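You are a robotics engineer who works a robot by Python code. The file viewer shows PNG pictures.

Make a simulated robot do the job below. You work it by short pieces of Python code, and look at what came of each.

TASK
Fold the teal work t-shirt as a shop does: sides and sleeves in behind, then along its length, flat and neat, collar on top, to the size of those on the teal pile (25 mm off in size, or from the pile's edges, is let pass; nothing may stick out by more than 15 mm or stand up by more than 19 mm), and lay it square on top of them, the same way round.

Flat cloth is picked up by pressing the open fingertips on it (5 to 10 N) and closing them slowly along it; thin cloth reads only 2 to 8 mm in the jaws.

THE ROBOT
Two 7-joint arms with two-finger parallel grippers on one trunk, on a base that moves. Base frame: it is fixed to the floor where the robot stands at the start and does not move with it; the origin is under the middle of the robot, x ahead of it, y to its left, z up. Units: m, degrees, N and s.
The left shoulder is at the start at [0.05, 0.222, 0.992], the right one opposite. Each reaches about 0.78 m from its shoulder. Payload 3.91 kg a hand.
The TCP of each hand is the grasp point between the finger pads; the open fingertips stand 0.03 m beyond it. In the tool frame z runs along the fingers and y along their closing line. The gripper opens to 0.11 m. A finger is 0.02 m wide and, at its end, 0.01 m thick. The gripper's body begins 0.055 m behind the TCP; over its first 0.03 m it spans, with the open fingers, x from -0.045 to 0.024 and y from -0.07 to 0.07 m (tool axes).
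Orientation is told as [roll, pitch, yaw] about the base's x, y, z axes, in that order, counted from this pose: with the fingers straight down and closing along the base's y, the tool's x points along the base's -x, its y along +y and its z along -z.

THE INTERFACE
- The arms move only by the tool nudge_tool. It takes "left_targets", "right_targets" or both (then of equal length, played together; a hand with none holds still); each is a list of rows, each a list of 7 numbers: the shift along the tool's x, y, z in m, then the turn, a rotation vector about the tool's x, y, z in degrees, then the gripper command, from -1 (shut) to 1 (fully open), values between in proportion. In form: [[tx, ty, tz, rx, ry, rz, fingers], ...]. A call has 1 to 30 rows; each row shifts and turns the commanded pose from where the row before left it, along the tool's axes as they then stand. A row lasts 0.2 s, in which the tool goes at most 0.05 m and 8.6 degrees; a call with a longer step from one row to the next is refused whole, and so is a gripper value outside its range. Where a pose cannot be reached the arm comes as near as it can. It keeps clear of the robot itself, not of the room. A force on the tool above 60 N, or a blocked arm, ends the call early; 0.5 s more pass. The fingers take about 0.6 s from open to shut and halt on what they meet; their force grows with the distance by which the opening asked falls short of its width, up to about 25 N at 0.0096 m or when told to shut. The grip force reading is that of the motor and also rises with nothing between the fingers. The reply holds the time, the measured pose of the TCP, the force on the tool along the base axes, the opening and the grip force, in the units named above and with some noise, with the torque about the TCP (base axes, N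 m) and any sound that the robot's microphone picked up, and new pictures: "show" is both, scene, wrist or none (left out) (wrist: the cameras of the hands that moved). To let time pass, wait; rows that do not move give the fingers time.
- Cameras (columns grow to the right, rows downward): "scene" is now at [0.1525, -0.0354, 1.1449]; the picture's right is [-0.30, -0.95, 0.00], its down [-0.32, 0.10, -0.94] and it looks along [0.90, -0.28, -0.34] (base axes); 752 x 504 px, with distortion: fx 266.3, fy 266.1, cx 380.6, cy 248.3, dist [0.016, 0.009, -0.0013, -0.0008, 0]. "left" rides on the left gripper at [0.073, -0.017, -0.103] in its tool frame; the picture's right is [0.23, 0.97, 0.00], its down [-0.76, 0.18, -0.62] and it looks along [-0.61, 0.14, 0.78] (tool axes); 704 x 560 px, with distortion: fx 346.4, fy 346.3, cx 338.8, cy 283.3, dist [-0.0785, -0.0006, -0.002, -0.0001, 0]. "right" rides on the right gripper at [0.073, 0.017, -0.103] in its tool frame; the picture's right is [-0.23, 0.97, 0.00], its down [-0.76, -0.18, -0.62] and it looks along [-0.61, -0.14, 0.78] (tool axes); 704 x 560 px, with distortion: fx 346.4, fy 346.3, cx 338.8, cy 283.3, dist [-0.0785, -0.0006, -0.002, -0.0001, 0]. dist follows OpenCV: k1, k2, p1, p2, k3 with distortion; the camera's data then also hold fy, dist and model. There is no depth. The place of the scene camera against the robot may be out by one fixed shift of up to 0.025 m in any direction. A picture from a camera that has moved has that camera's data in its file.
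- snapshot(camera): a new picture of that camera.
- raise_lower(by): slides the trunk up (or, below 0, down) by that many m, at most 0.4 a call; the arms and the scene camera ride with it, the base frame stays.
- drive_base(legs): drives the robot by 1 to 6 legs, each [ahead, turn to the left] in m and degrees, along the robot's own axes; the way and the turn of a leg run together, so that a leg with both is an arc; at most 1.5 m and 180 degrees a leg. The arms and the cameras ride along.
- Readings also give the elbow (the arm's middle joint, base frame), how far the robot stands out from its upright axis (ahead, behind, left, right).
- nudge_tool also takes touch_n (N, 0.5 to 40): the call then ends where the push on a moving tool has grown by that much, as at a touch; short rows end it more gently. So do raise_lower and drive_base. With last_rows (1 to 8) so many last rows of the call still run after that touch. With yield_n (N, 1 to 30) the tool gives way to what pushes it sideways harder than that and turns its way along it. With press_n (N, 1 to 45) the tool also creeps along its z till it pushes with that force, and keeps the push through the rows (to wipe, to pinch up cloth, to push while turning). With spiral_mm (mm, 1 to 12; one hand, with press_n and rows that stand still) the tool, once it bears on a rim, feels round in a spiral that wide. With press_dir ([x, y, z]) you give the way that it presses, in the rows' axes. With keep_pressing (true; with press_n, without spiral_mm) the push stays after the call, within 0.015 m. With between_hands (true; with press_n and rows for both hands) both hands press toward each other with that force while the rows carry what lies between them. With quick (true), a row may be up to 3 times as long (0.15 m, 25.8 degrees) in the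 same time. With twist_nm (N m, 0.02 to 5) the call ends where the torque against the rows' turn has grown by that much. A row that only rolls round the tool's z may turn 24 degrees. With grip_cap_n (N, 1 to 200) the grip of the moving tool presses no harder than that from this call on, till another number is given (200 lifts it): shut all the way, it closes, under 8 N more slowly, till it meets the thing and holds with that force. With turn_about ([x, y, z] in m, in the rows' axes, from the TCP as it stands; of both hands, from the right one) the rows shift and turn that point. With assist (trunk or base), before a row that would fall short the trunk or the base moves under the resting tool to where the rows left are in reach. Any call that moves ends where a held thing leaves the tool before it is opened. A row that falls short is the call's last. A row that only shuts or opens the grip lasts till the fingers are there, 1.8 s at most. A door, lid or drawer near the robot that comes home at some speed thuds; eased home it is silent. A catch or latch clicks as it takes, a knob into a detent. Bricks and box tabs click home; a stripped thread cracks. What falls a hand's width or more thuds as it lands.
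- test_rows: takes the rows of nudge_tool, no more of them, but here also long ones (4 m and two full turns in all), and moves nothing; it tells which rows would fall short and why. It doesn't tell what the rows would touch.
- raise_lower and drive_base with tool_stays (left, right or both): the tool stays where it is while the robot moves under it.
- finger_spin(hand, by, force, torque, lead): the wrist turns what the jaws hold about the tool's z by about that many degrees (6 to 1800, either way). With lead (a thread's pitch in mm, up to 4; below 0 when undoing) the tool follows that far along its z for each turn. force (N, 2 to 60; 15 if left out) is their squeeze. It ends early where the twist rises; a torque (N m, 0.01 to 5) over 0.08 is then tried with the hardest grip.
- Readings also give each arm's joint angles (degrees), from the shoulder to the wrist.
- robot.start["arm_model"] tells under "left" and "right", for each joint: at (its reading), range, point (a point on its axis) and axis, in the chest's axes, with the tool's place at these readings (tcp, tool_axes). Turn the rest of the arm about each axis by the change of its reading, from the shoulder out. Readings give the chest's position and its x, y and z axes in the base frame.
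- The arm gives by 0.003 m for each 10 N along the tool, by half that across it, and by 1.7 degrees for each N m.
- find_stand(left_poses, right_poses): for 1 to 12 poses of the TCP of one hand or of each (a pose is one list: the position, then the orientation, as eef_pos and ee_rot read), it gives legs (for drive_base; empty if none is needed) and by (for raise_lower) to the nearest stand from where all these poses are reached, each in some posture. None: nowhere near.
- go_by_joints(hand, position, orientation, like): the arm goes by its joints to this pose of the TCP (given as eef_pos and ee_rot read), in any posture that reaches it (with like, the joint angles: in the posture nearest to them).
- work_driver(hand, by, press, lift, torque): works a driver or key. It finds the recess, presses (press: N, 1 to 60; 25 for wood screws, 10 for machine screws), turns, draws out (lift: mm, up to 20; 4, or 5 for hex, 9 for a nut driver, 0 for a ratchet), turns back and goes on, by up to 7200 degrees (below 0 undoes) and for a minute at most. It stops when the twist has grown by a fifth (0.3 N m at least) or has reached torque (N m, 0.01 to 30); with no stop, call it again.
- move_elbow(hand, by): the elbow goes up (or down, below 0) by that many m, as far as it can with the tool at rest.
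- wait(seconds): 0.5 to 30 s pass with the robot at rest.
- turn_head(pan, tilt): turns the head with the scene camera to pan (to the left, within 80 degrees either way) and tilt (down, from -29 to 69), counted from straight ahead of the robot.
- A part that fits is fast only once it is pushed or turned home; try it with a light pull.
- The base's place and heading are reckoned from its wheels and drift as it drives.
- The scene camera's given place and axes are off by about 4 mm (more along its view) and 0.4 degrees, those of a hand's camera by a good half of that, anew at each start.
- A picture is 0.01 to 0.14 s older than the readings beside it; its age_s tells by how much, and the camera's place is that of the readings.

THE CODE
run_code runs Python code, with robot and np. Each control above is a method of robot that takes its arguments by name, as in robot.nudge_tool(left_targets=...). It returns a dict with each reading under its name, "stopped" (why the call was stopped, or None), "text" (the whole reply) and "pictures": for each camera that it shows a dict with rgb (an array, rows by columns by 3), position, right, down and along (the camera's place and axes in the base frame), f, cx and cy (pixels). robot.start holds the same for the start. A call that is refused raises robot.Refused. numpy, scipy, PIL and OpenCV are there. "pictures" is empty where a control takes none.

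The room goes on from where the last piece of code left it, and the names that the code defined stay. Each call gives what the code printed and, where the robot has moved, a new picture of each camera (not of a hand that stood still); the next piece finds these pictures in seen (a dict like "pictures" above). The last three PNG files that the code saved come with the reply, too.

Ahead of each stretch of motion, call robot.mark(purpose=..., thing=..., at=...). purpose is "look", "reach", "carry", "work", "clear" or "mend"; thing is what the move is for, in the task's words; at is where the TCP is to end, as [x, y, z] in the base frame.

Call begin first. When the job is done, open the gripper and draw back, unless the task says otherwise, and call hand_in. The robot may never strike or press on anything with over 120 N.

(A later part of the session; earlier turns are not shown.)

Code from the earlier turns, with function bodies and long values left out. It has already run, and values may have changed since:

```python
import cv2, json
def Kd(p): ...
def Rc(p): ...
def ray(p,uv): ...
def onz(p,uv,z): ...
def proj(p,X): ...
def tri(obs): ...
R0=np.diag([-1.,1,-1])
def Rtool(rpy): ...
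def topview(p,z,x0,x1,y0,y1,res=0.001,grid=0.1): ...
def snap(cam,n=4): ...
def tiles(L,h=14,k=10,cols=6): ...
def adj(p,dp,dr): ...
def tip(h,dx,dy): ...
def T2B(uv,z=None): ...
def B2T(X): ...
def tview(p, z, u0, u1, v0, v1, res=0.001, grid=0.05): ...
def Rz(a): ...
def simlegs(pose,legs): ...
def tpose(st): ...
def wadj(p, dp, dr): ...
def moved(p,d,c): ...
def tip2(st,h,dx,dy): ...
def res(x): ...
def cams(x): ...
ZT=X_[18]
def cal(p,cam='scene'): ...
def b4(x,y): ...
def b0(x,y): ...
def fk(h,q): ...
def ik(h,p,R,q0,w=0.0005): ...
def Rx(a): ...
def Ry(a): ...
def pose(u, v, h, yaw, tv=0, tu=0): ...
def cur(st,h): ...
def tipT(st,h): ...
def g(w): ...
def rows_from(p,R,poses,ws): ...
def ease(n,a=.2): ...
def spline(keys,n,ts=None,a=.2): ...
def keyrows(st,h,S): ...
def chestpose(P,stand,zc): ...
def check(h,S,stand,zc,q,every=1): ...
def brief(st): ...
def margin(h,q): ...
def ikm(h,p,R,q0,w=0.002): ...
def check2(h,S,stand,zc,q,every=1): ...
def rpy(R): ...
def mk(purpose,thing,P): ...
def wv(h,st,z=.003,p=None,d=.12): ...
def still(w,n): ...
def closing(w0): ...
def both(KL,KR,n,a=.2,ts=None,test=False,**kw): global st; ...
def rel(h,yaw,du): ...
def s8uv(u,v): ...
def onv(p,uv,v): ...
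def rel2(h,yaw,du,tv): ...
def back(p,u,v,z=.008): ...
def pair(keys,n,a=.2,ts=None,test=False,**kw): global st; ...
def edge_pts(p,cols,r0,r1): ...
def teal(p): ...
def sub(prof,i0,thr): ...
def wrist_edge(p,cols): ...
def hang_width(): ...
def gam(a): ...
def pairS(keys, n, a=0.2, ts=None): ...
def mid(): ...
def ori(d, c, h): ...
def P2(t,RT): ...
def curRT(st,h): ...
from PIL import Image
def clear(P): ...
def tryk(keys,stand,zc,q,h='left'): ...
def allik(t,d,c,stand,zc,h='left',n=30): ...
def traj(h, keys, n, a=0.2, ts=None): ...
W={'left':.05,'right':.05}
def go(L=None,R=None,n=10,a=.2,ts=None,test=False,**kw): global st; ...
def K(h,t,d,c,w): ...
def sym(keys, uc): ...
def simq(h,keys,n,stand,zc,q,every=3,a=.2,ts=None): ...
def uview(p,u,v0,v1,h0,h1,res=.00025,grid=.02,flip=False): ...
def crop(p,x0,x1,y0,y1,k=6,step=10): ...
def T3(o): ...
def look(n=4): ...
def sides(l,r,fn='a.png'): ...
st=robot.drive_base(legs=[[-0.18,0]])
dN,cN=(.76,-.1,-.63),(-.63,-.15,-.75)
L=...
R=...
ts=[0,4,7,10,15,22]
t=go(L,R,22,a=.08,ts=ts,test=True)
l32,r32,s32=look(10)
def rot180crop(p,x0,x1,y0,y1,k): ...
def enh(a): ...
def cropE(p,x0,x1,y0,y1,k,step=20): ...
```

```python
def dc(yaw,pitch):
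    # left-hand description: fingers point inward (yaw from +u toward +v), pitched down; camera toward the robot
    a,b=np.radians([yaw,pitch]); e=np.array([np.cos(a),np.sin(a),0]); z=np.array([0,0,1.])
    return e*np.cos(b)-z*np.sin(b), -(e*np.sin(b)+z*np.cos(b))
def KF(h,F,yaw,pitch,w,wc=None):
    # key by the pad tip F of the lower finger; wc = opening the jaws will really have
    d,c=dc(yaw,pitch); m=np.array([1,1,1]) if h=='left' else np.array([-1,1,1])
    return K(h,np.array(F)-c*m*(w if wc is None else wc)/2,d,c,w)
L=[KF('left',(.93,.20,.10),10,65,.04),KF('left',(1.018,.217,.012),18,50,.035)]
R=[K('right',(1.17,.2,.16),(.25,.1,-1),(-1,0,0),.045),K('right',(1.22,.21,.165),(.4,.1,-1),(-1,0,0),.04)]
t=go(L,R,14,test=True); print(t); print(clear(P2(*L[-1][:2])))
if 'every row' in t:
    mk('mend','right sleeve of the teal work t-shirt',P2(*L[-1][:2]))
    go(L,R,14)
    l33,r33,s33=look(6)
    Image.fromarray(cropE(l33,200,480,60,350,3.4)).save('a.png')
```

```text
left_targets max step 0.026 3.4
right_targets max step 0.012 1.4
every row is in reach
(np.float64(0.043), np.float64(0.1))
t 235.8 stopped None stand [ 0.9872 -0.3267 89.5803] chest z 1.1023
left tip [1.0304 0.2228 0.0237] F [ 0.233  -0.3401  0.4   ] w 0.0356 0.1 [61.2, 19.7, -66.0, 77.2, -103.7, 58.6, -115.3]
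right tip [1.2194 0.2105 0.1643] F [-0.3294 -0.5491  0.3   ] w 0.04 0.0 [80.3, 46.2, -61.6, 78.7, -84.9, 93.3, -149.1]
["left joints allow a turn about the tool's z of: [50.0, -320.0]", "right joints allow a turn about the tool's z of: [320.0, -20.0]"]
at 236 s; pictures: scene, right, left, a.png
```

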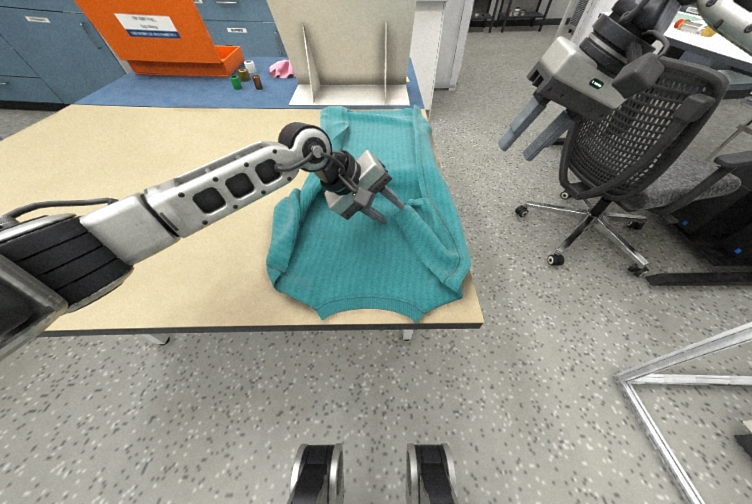

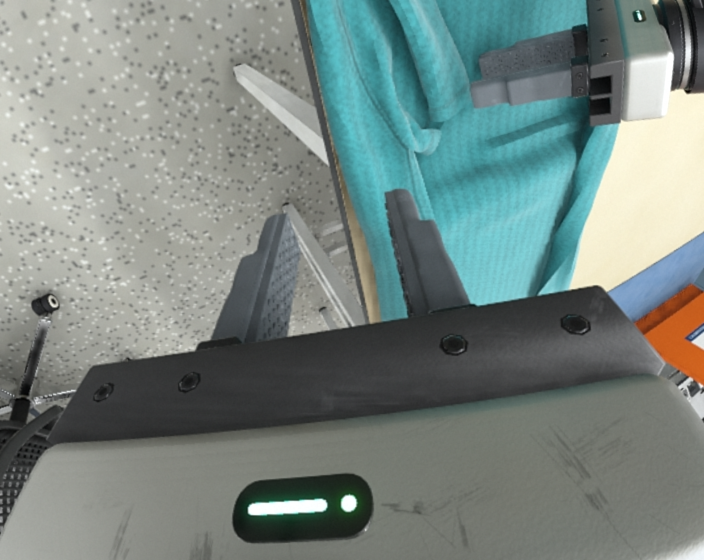

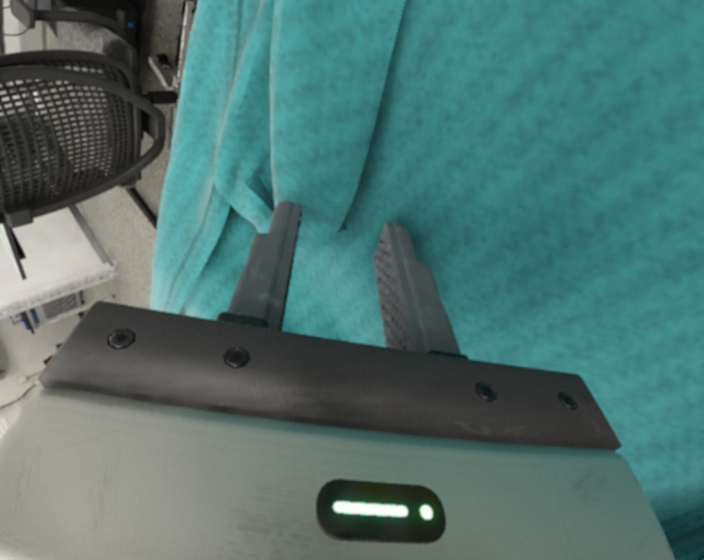

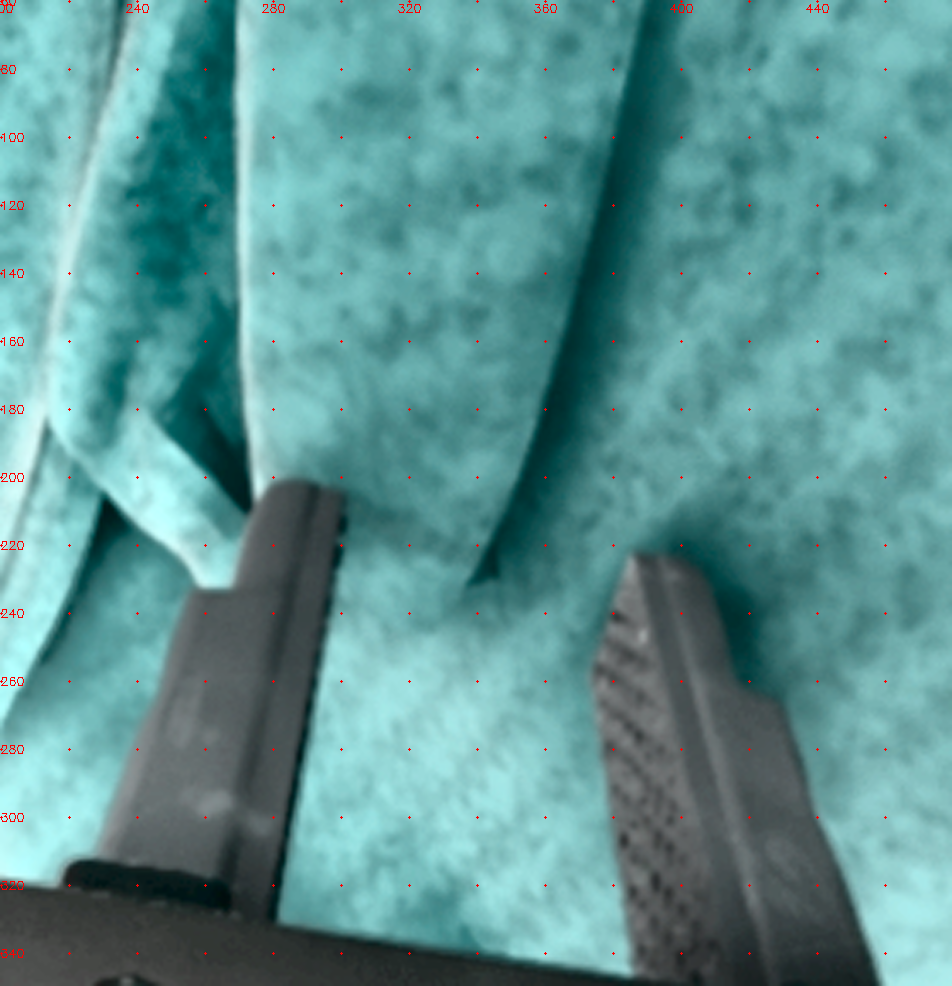

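```python
print(T3([(l33,(337,231)),(r32,(405,164)),(l32,(68,118))]))
def rayT(p,uv,hs):
    return np.round([B2T(onz(p,[uv],ZT+z))[0]-[0,0,ZT] for z in hs],4)
print(rayT(l33,(337,231),[.008,.012,.016,.02])); print(rayT(l33,(358,185),[.008,.012,.016,.02])); print(rayT(l33,(372,135),[.008,.012,.016,.02]))
print(rayT(r32,(402,140),[.008,.012,.016,.02]),rayT(r32,(390,115),[.008,.012,.016,.02]))
print(rayT(l32,(66,98),[.008,.012,.016,.02]))
```

```text
(array([1.0338, 0.2395, 0.0156]), [0.0064, 0.0039, 0.0029])
[[1.0364 0.2376 0.008 ]
 [1.0348 0.2343 0.012 ]
 [1.0331 0.2309 0.016 ]
 [1.0315 0.2276 0.02  ]]
[[1.0403 0.2104 0.008 ]
 [1.0385 0.2079 0.012 ]
 [1.0367 0.2054 0.016 ]
 [1.035  0.2029 0.02  ]]
[[1.0471 0.1889 0.008 ]
 [1.0451 0.1871 0.012 ]
 [1.0432 0.1852 0.016 ]
 [1.0412 0.1834 0.02  ]]
[[1.0301 0.2261 0.008 ]
 [1.0311 0.2243 0.012 ]
 [1.0322 0.2225 0.016 ]
 [1.0333 0.2208 0.02  ]] [[1.0375 0.2041 0.008 ]
 [1.0384 0.2027 0.012 ]
 [1.0394 0.2012 0.016 ]
 [1.0403 0.1998 0.02  ]]
[[1.0405 0.2282 0.008 ]
 [1.0366 0.2263 0.012 ]
 [1.0327 0.2245 0.016 ]
 [1.0287 0.2226 0.02  ]]
at 236 s; pictures: none, as the robot has not moved
```

```python
def rowsK(h,keys):
    return rows_from(*cur(st,h),[P2(*k[:2]) for k in keys],[k[2] for k in keys])
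def run(L=None,R=None,**kw):
    global st
    a={}
    for h,ks in (('left',L),('right',R)):
        if ks is not None: a[h+'_targets']=rowsK(h,ks)
    st=robot.nudge_tool(**a,**kw)
    for h,ks in (('left',L),('right',R)):
        if ks is not None: W[h]=ks[-1][2]
    brief(st)
F0=np.array([1.018,.217,.012]); F1=np.array([1.040,.222,.0100])
ks=[KF('left',F0+(F1-F0)*s-[0,0,.0015*np.sin(np.pi*s)],18,50,.035) for s in (.2,.45,.7,.9)]
ks+=[KF('left',F1,18,50,w,wc) for w,wc in ((.029,.035),(.023,.029),(.017,.023),(.012,.017),(0,.012),(0,.006),(0,.005))]
mk('mend','right sleeve of the teal work t-shirt',P2(*ks[-1][:2]))
run(ks)
l34,r34,s34=look(4)
Image.fromarray(cropE(l34,200,480,60,350,3.4)).save('a.png')
```

```text
t 238.2 stopped None stand [ 0.9872 -0.3267 89.5803] chest z 1.1023
left tip [1.0419 0.223  0.0128] F [1.0311 0.3831 2.5   ] w 0.0042 24.8 [60.8, 17.6, -66.9, 74.8, -104.2, 57.5, -115.6]
right tip [1.2196 0.2103 0.1646] F [-0.3294 -0.5491  0.4   ] w 0.04 0.0 [80.3, 46.2, -61.6, 78.7, -84.9, 93.3, -149.0]
["left joints allow a turn about the tool's z of: [50.0, -320.0]"]
at 238 s; pictures: scene, left, a.png
```

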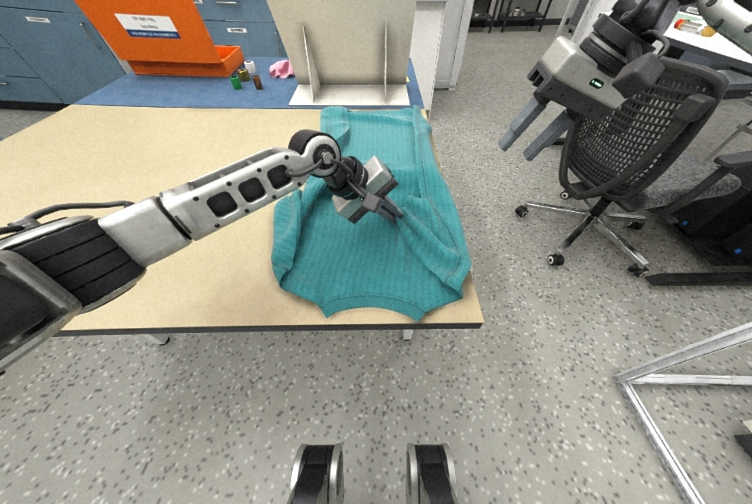

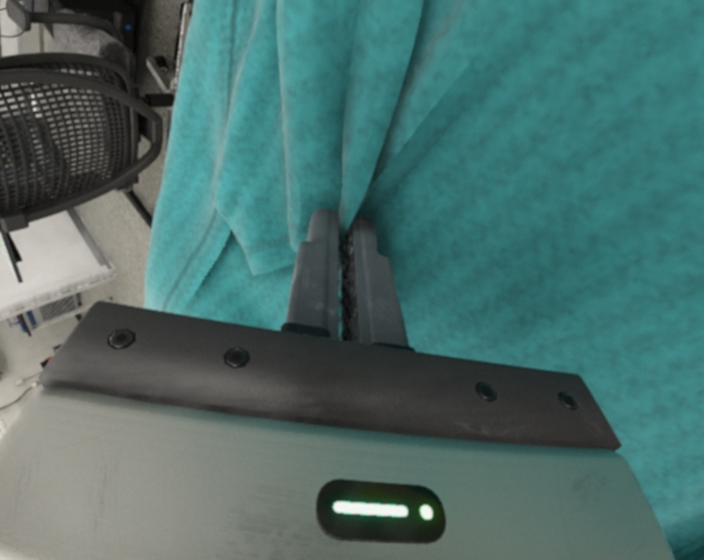

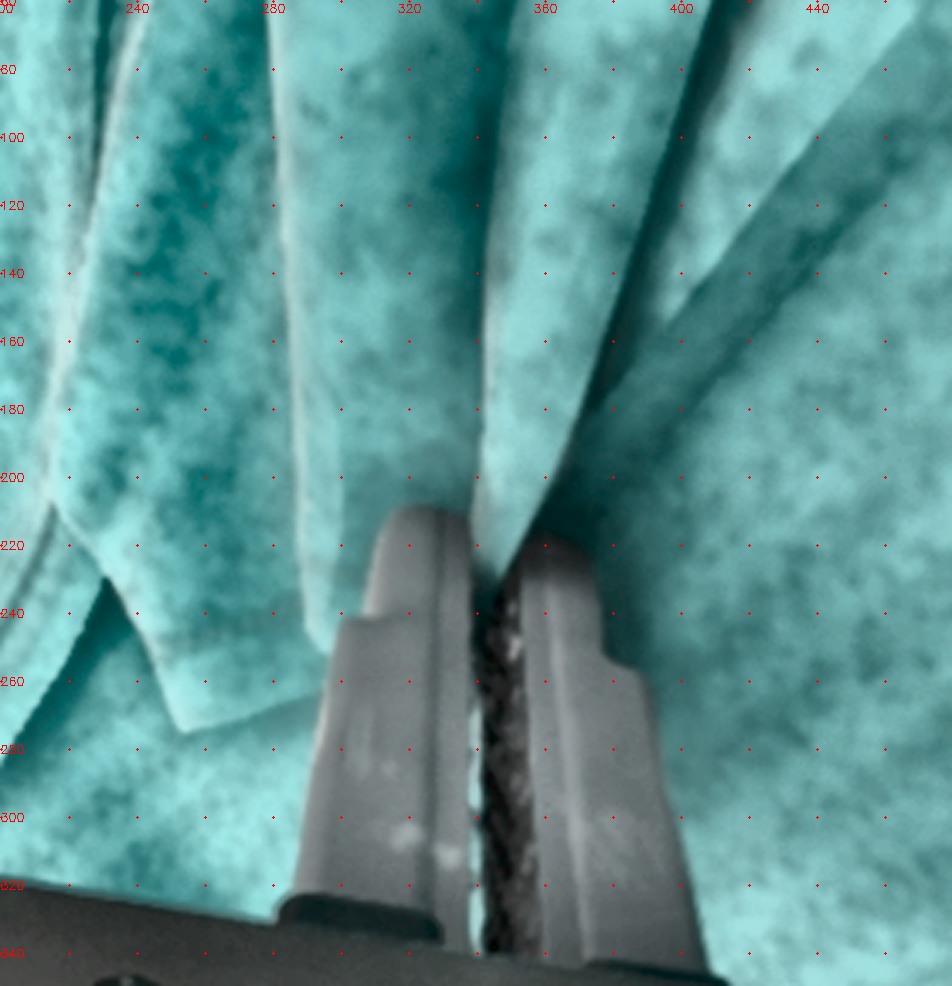

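```python
def KT(h,t,yaw,pitch,w): return K(h,t,*dc(yaw,pitch),w)
L=[KT('left',(1.022,.218,.0125),18,50,0),KT('left',(.995,.21,.035),20,54,0),KT('left',(.95,.19,.042),22,58,0),KT('left',(.905,.172,.025),25,62,0)]
mk('mend','right sleeve of the teal work t-shirt',P2(*L[-1][:2]))
go(L,None,14,ts=[0,3,6,9,13])
l35,r35,s35=look(6)
Image.fromarray(gam(tview(s35,ZT+.012,.7,1.27,-.05,.5,.0006))).save('a.png')
Image.fromarray(gam(tview(r35,ZT+.012,.85,1.25,.1,.45,.0005))).save('b.png')
```

```text
t 241.3 stopped None stand [ 0.9872 -0.3267 89.5803] chest z 1.1023
left tip [0.9054 0.1717 0.0243] F [0.8088 0.4072 1.1   ] w 0.0042 24.7 [61.2, 39.7, -67.2, 98.4, -105.4, 68.9, -102.1]
right tip [1.2196 0.2103 0.1646] F [-0.1312 -0.7955 -0.1   ] w 0.04 0.1 [80.3, 46.2, -61.6, 78.7, -84.9, 93.3, -149.0]
["left joints allow a turn about the tool's z of: [70.0, -310.0]"]
at 242 s; pictures: scene, left, a.png, b.png
```

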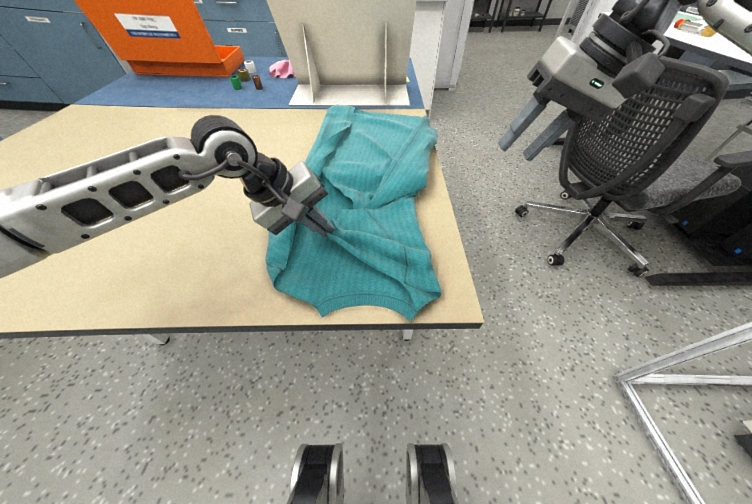

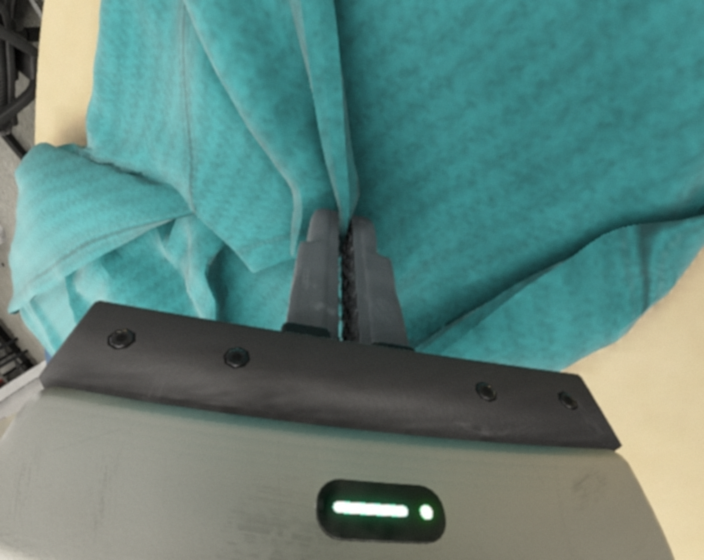

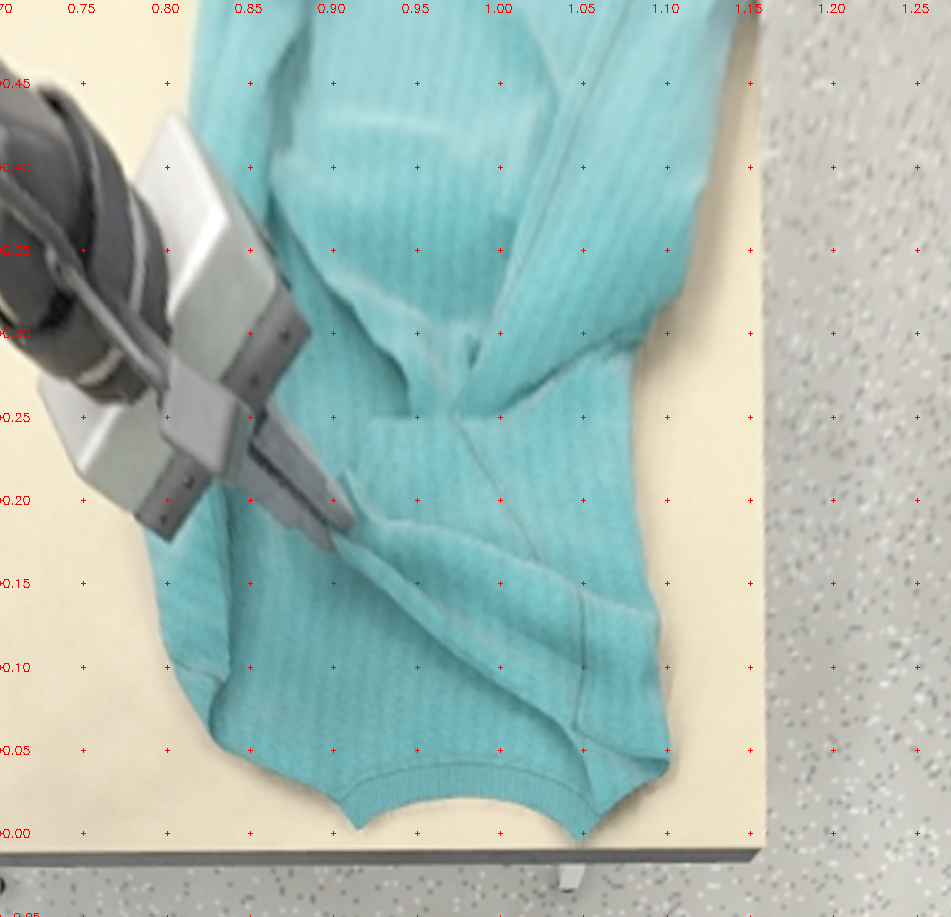

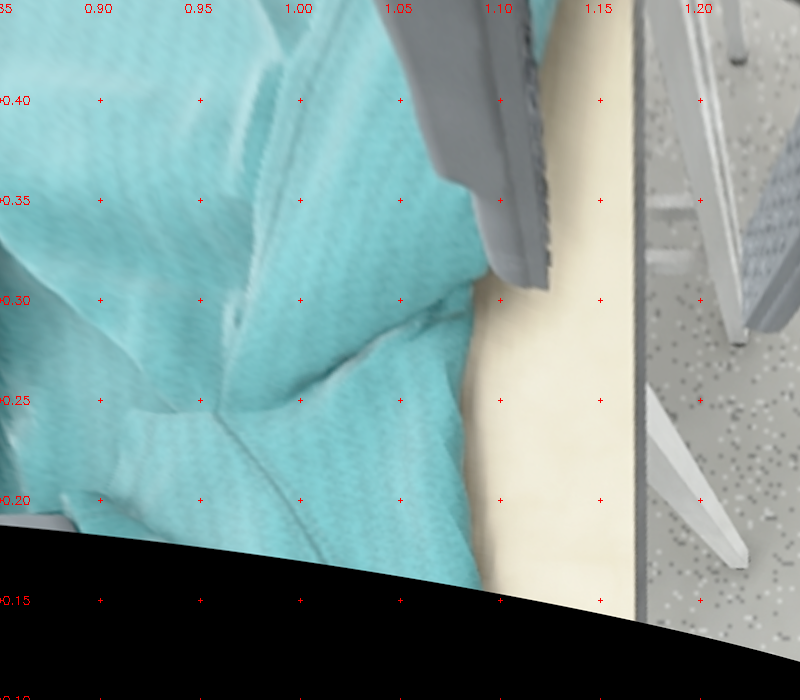

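```python
l35,r35,s35=look(10)
Image.fromarray(cropE(s35,255,485,100,330,5,10)).save('a.png')
Image.fromarray(gam(tview(s35,ZT+.05,.75,1.22,.25,.72,.0006))).save('b.png')
Image.fromarray(np.hstack([cropE(l35,0,420,0,350,2,20),cropE(r35,300,704,0,350,2,20)])).save('c.png')
```

```text
at 242 s; pictures: a.png, b.png, c.png
```

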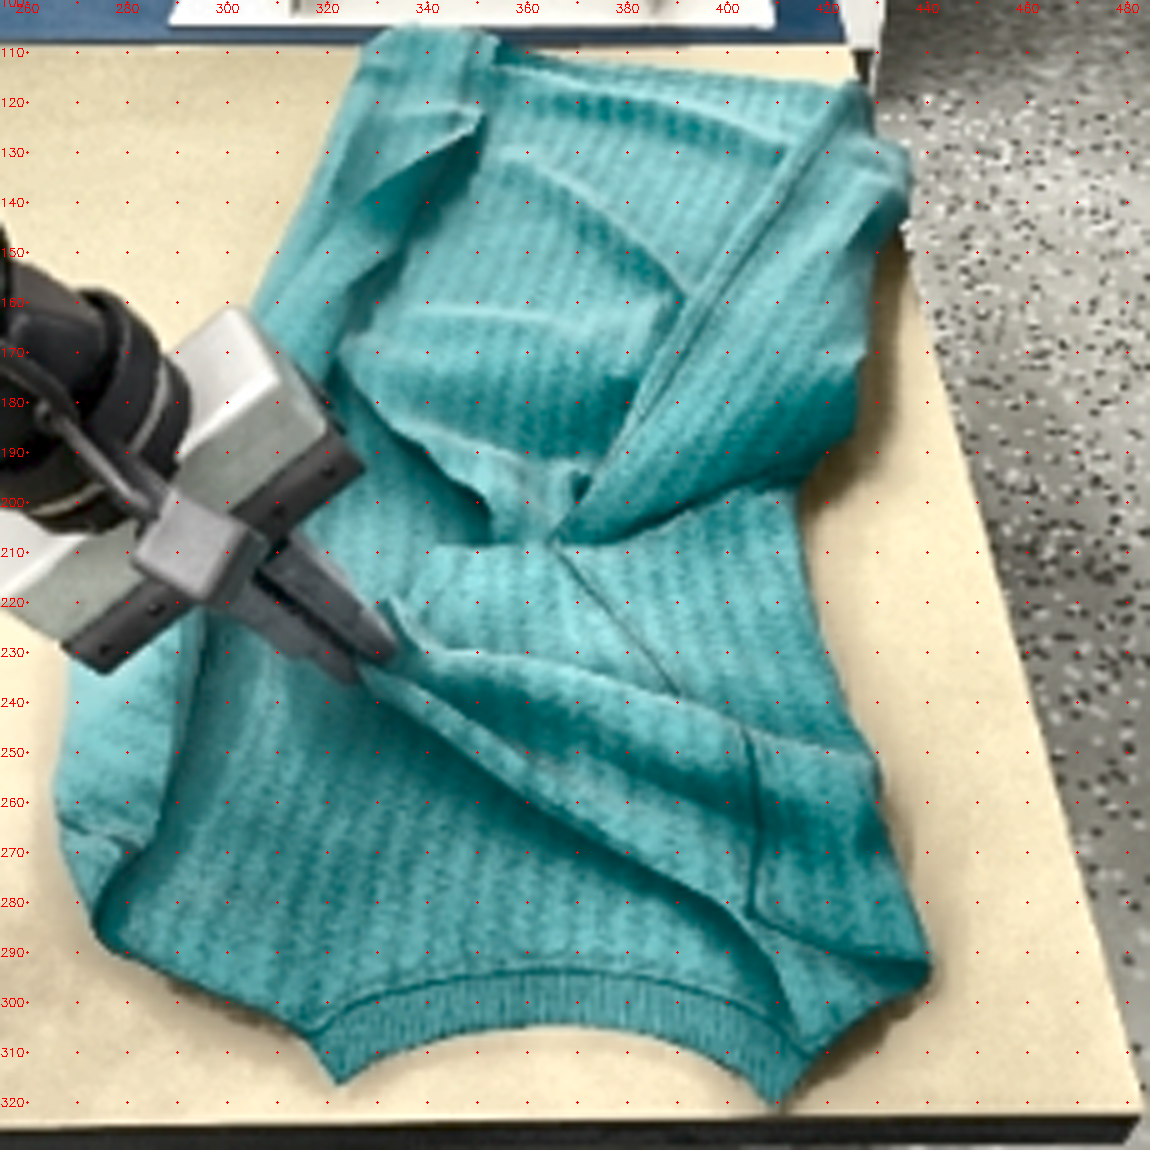

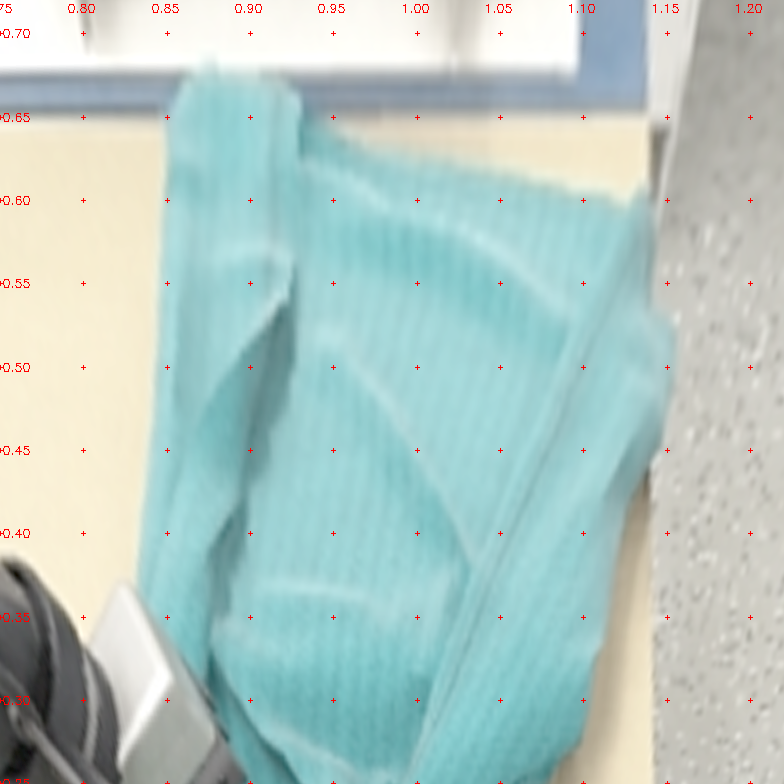

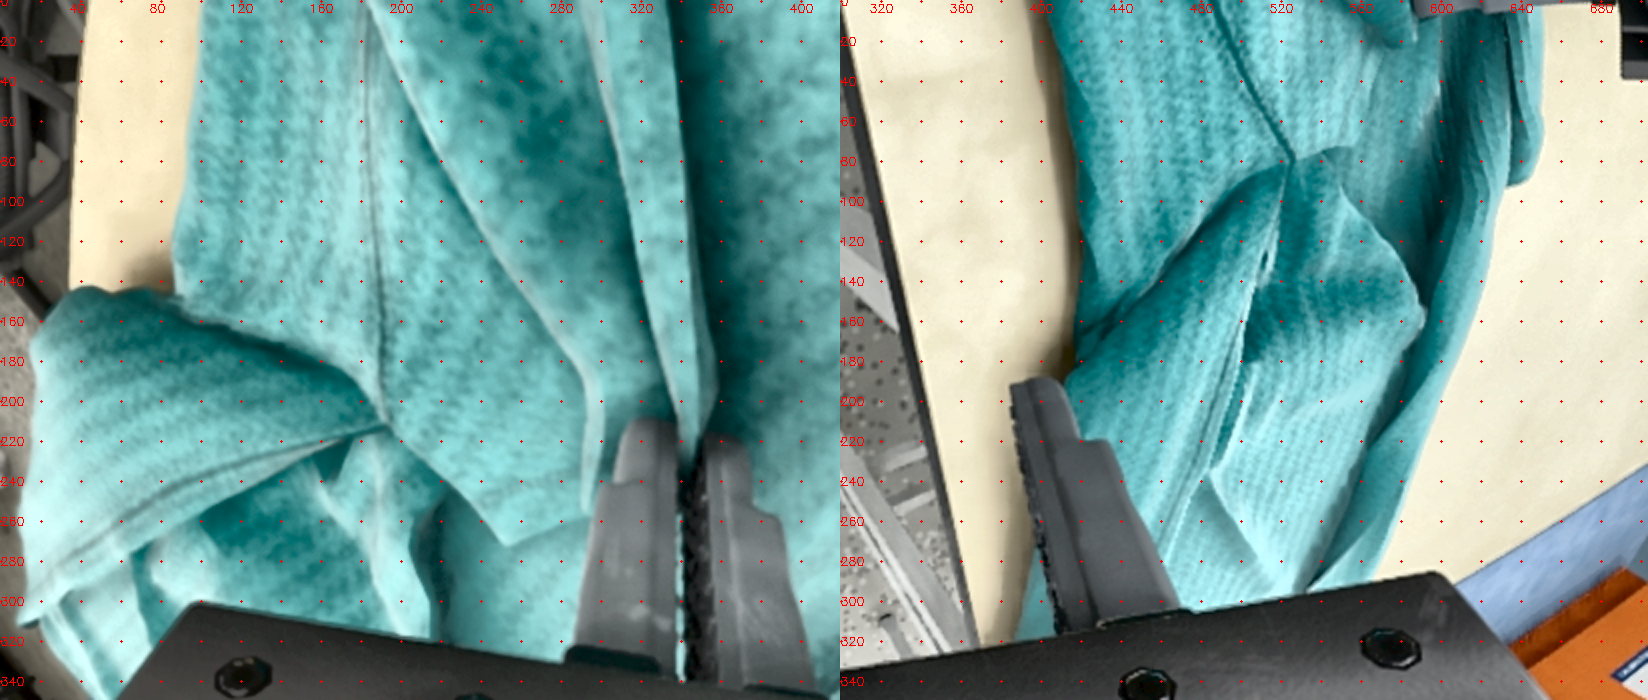

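```python
def KP(u,v,h,yaw,tv,tu,w): 
    return (np.array([u,v,h]),Rx(tv)@Ry(-tu)@Rz(yaw)@R0,w)
L=[KT('left',(.925,.19,.022),25,62,0),KT('left',(.935,.198,.02),25,62,.02),KT('left',(.915,.188,.04),25,62,.028),KT('left',(.84,.2,.12),12,70,.035),KT('left',(.79,.22,.15),0,80,.04)]
R=[KP(1.21,.21,.16,78,5,-18,.05),KP(1.20,.21,.15,64,5,-14,.06),KP(1.18,.21,.14,48,5,-10,.07),KP(1.13,.2,.12,20,5,-6,.09),KP(1.09,.2,.10,0,5,-5,.105)]
ts=[0,3,6,9,14,18]
t=go(L,R,18,a=.1,ts=ts,test=True); print(t)
if 'every row' in t:
    mk('mend','right side fold of the teal work t-shirt',P2(*R[-1][:2]))
    go(L,R,18,a=.1,ts=ts)
    l36,r36,s36=look(8)
    Image.fromarray(cropE(s36,255,485,100,330,5,10)).save('a.png')
    Image.fromarray(enh(gam(tview(r36,ZT+.01,.88,1.18,0,.4,.0004)))).save('b.png')
```

```text
left_targets max step 0.028 4.2
right_targets max step 0.013 6.2
every row is in reach
t 245.7 stopped None stand [ 0.9872 -0.3267 89.5803] chest z 1.102
left tip [0.7894 0.2196 0.1492] F [0.9133 0.1259 1.8   ] w 0.04 0.1 [84.1, 35.5, -67.0, 72.2, -92.4, 101.0, -143.3]
right tip [1.0902 0.1998 0.1001] F [-0.7177 -1.2267  0.9   ] w 0.1041 0.1 [81.4, 25.8, -74.0, 81.9, -100.7, 94.2, -36.7]
["left joints allow a turn about the tool's z of: [20.0, -320.0]", "right joints allow a turn about the tool's z of: [220.0, -130.0]"]
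at 246 s; pictures: scene, right, left, a.png, b.png
```

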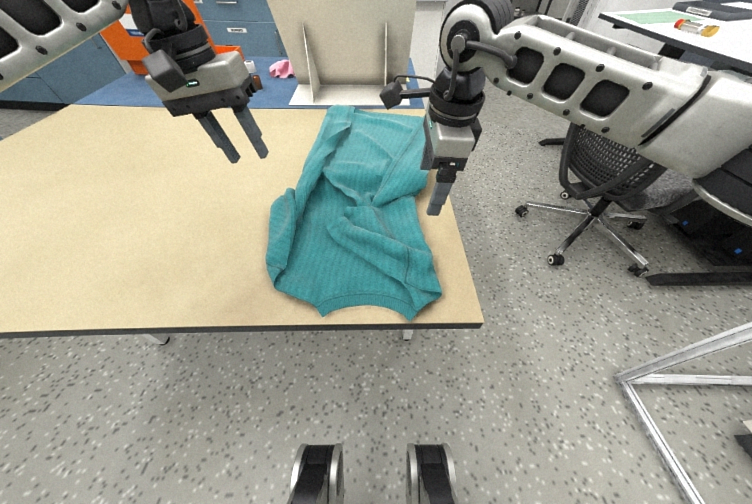

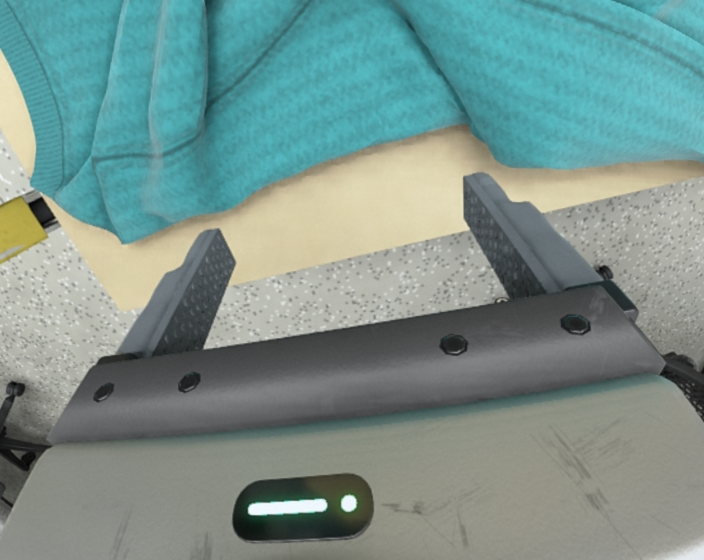

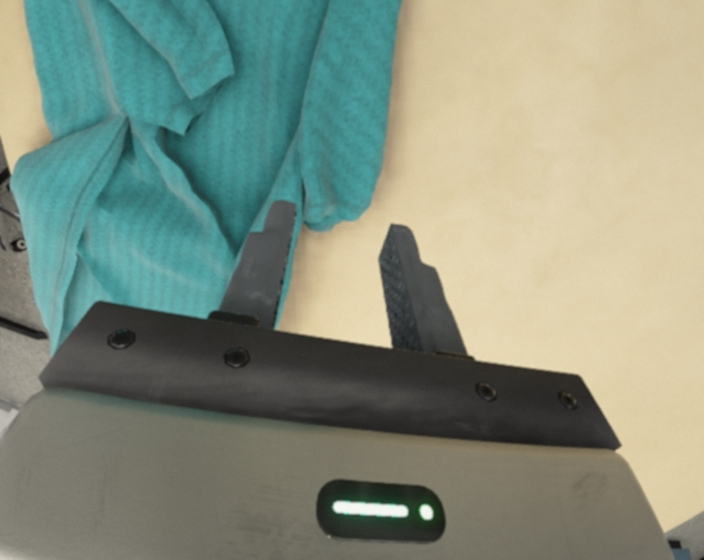

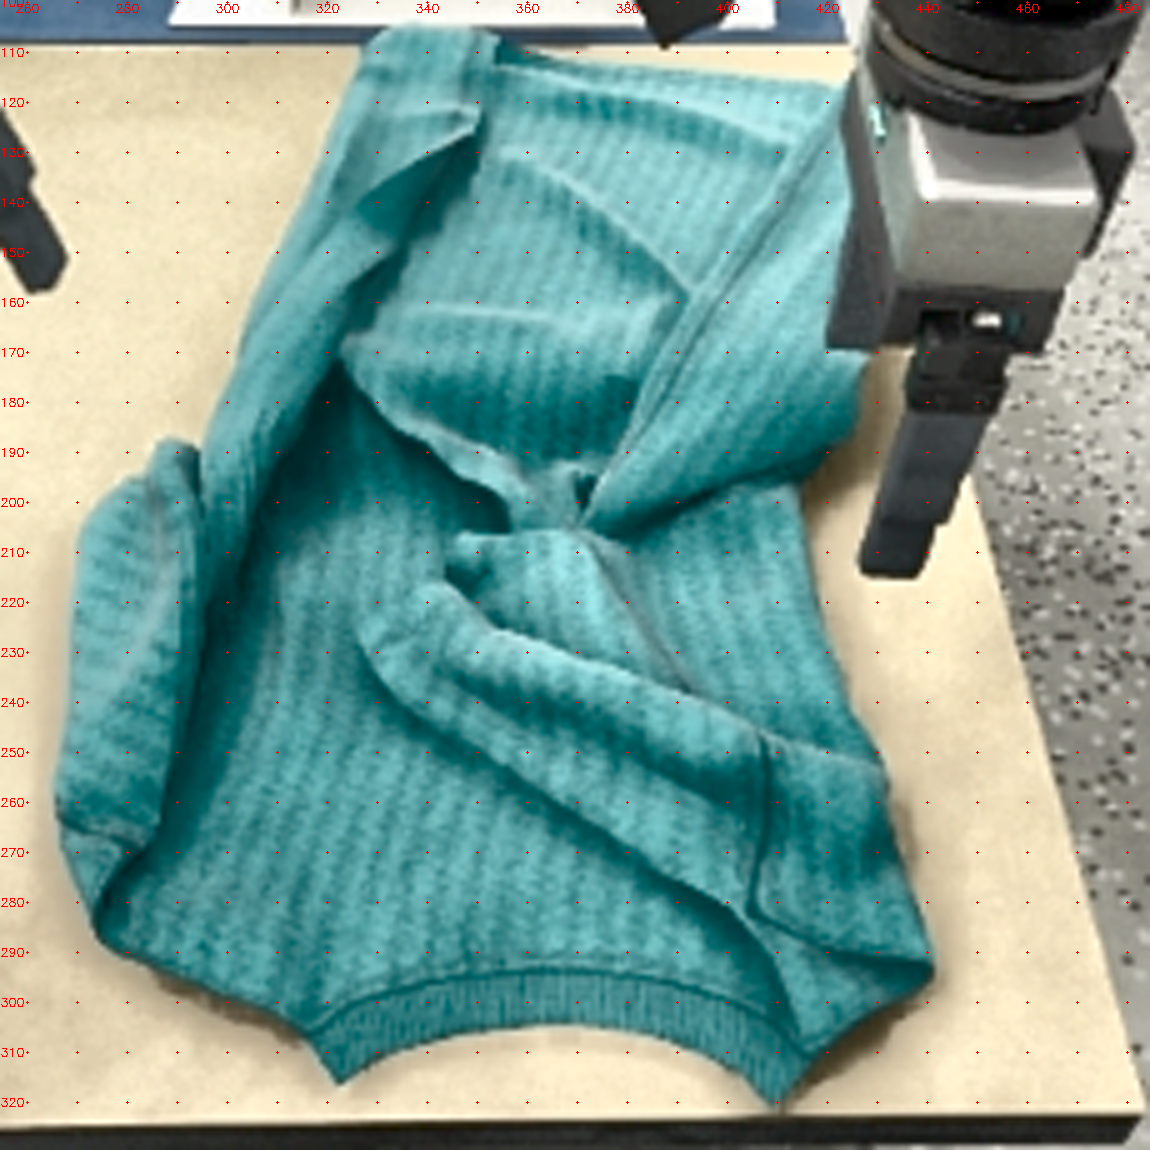

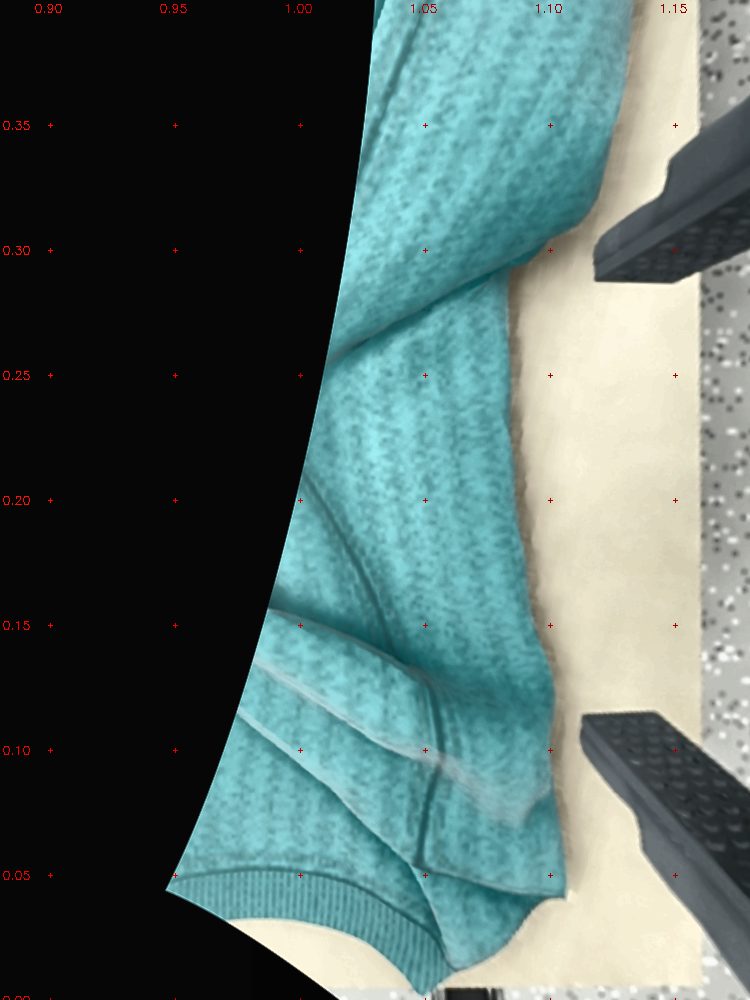

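```python
R=[KP(1.079,.2,.04,6,0,-2,.104),KP(1.0755,.2,.012,7,0,0,.104),KP(1.0755,.2,.0042,7,0,0,.104)]
mk('mend','right side fold of the teal work t-shirt',P2(*KP(1.109,.2,.004,0,0,0,.1)[:2]))
go(None,R,9,a=.15,ts=[0,4,7,9.5])
f=st['right_force'][2]
if st['stopped'] is None and f<12:
    R=[KP(1.109,.2,.004,-1,0,0,.104)]
    go(None,R,7,a=.2)
l37,r37,s37=look(8)
Image.fromarray(cropE(s37,255,485,100,330,5,10)).save('a.png')
Image.fromarray(enh(gam(tview(l37,ZT+.01,.76,1.16,.1,.45,.0005)))).save('b.png')
```

```text
t 247.8 stopped None stand [ 0.9872 -0.3267 89.5803] chest z 1.1021
left tip [0.7897 0.2202 0.1494] F [ 0.6428 -0.2946  1.3   ] w 0.04 0.0 [84.2, 35.3, -67.1, 71.9, -92.5, 101.0, -143.4]
right tip [1.0753 0.2001 0.006 ] F [-3.3451 -3.0562  4.3   ] w 0.1041 0.0 [75.2, 18.4, -80.7, 70.8, -104.6, 89.4, -46.0]
["right joints allow a turn about the tool's z of: [240.0, -120.0]"]
t 249.6 stopped None stand [ 0.9872 -0.3267 89.5803] chest z 1.1021
left tip [0.7893 0.2199 0.1495] F [ 0.7955 -0.1312  1.    ] w 0.04 0.1 [84.2, 35.4, -67.0, 72.0, -92.5, 101.0, -143.3]
right tip [1.1071 0.2003 0.0058] F [-3.6077 -0.9136  6.8   ] w 0.1041 0.0 [74.6, 23.2, -79.9, 73.6, -104.6, 89.4, -40.3]
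["right joints allow a turn about the tool's z of: [220.0, -130.0]"]
at 250 s; pictures: scene, right, a.png, b.png
```

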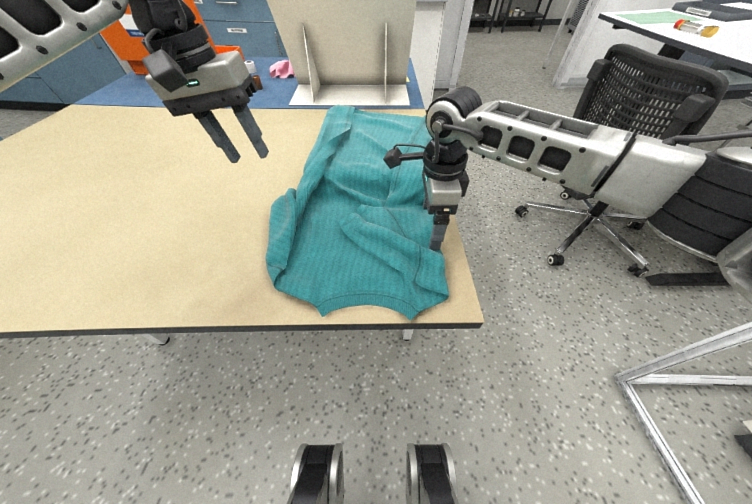

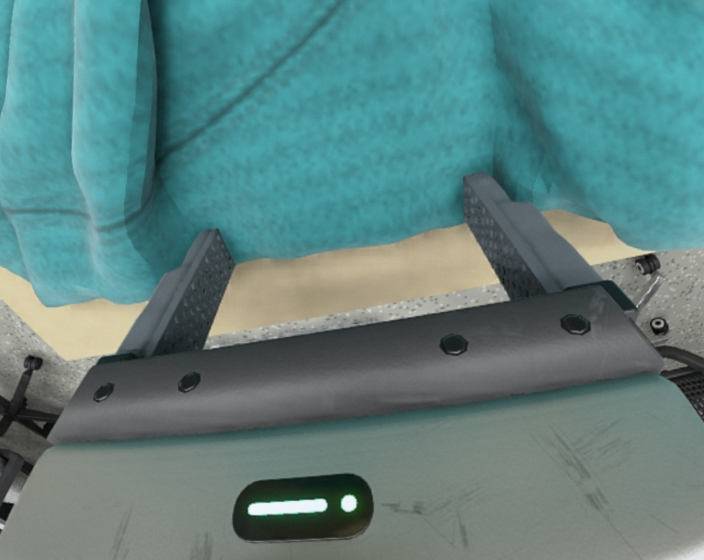

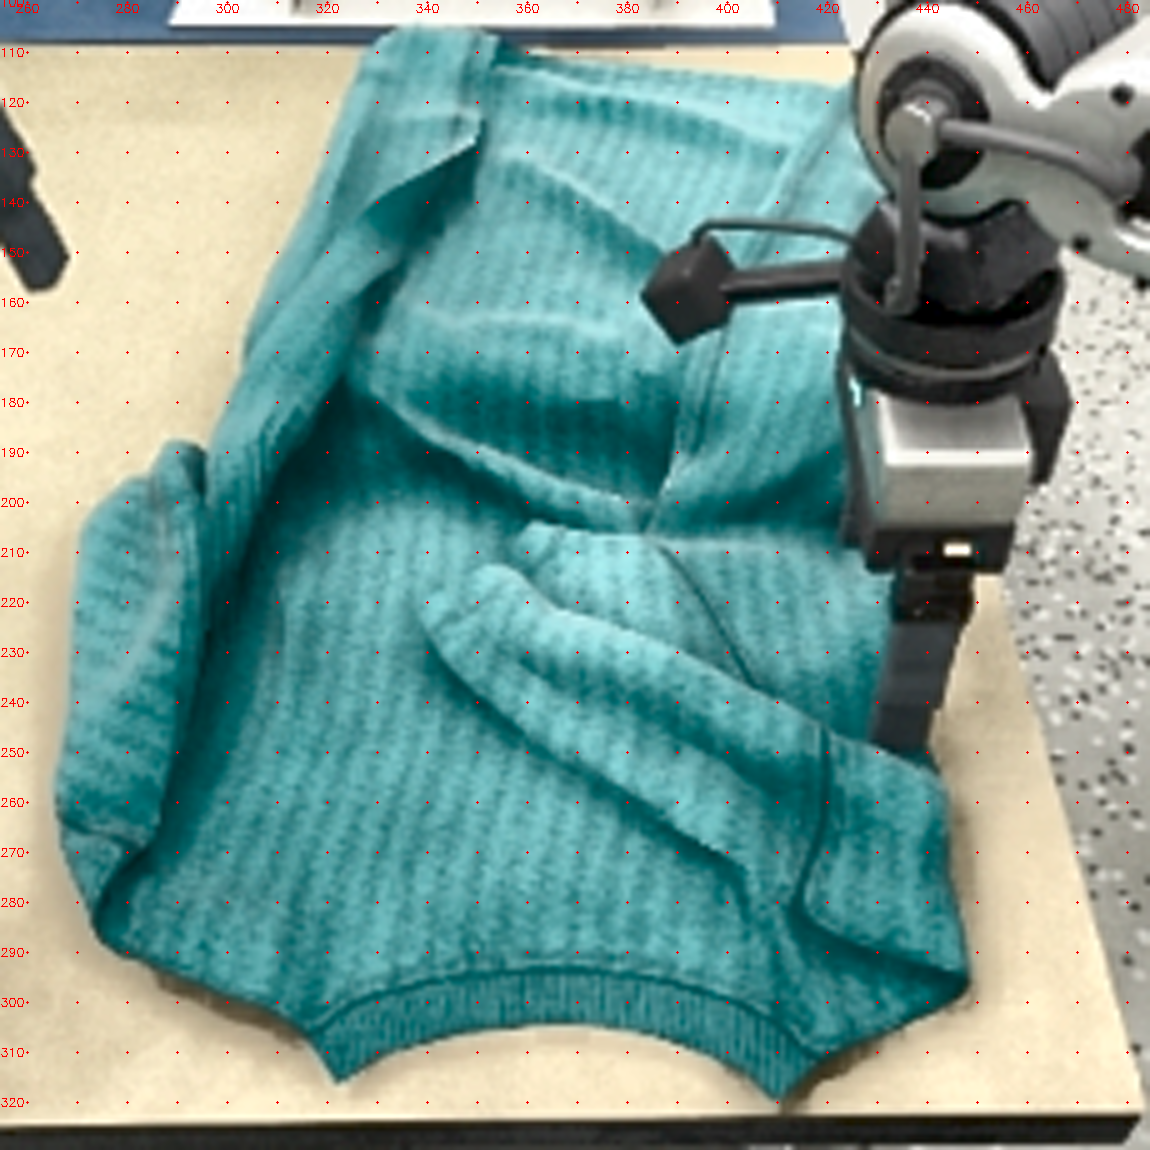

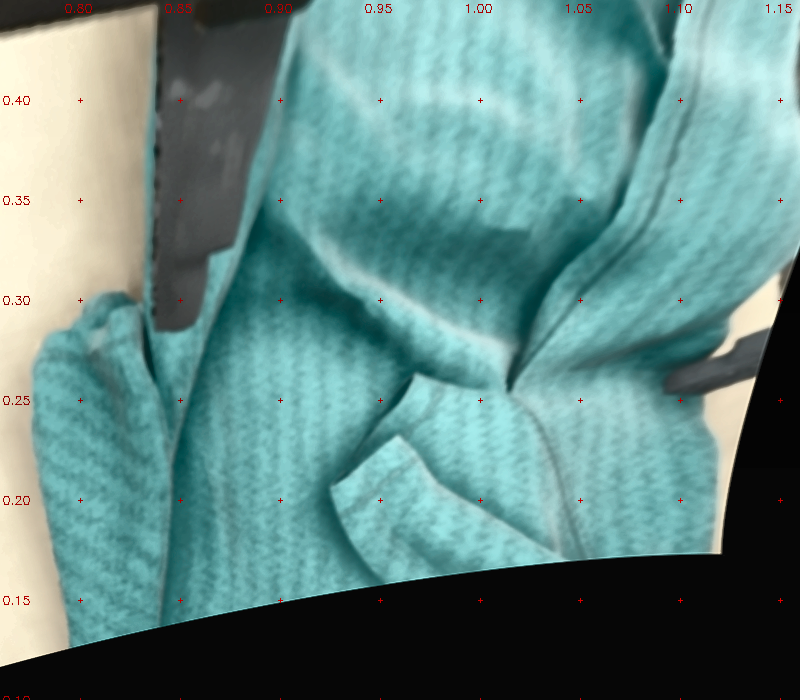

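```python
R=[KP(1.107,.19,.034,0,0,0,.1),KP(1.102,.125,.04,0,0,0,.078),KP(1.101,.1045,.02,0,0,0,.075),KP(1.101,.1045,.005,0,0,0,.075)]
mk('mend','right side fold of the teal work t-shirt',P2(*KP(1.108,.1195,.005,0,0,0,.1)[:2]))
go(None,R,11,a=.1,ts=[0,2,5,7.5,10.5])
if st['stopped'] is None and st['right_force'][2]<14:
    run(None,[KP(1.101+.008*s,.1045+.016*s,.005,0,0,0,.075+.032*s) for s in (.15,.35,.55,.75,.9,1)])
l38,r38,s38=look(8)
Image.fromarray(cropE(s38,255,485,100,330,5,10)).save('a.png')
Image.fromarray(enh(gam(tview(l38,ZT+.01,.76,1.16,.1,.45,.0005)))).save('b.png')
```

```text
t 252.4 stopped None stand [ 0.9872 -0.3267 89.5803] chest z 1.1022
left tip [0.7897 0.2198 0.1497] F [ 0.5732 -0.1071  1.    ] w 0.04 0.1 [84.2, 35.4, -67.1, 72.0, -92.5, 100.9, -143.3]
right tip [1.1026 0.1045 0.0057] F [-2.1827 -1.8777 10.9   ] w 0.0739 0.1 [71.2, 32.8, -80.9, 100.8, -105.7, 92.0, -23.5]
["right joints allow a turn about the tool's z of: [200.0, -150.0]"]
t 254.1 stopped None stand [ 0.9872 -0.3267 89.5803] chest z 1.1021
left tip [0.7895 0.2195 0.1497] F [ 0.525  -0.5517  0.8   ] w 0.04 0.0 [84.2, 35.4, -67.0, 72.0, -92.5, 101.0, -143.3]
right tip [1.1078 0.1199 0.0055] F [-2.836  -5.0007 12.9   ] w 0.1063 0.1 [71.6, 32.6, -80.6, 97.2, -105.1, 91.2, -27.6]
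["right joints allow a turn about the tool's z of: [210.0, -140.0]"]
at 254 s; pictures: scene, right, a.png, b.png
```

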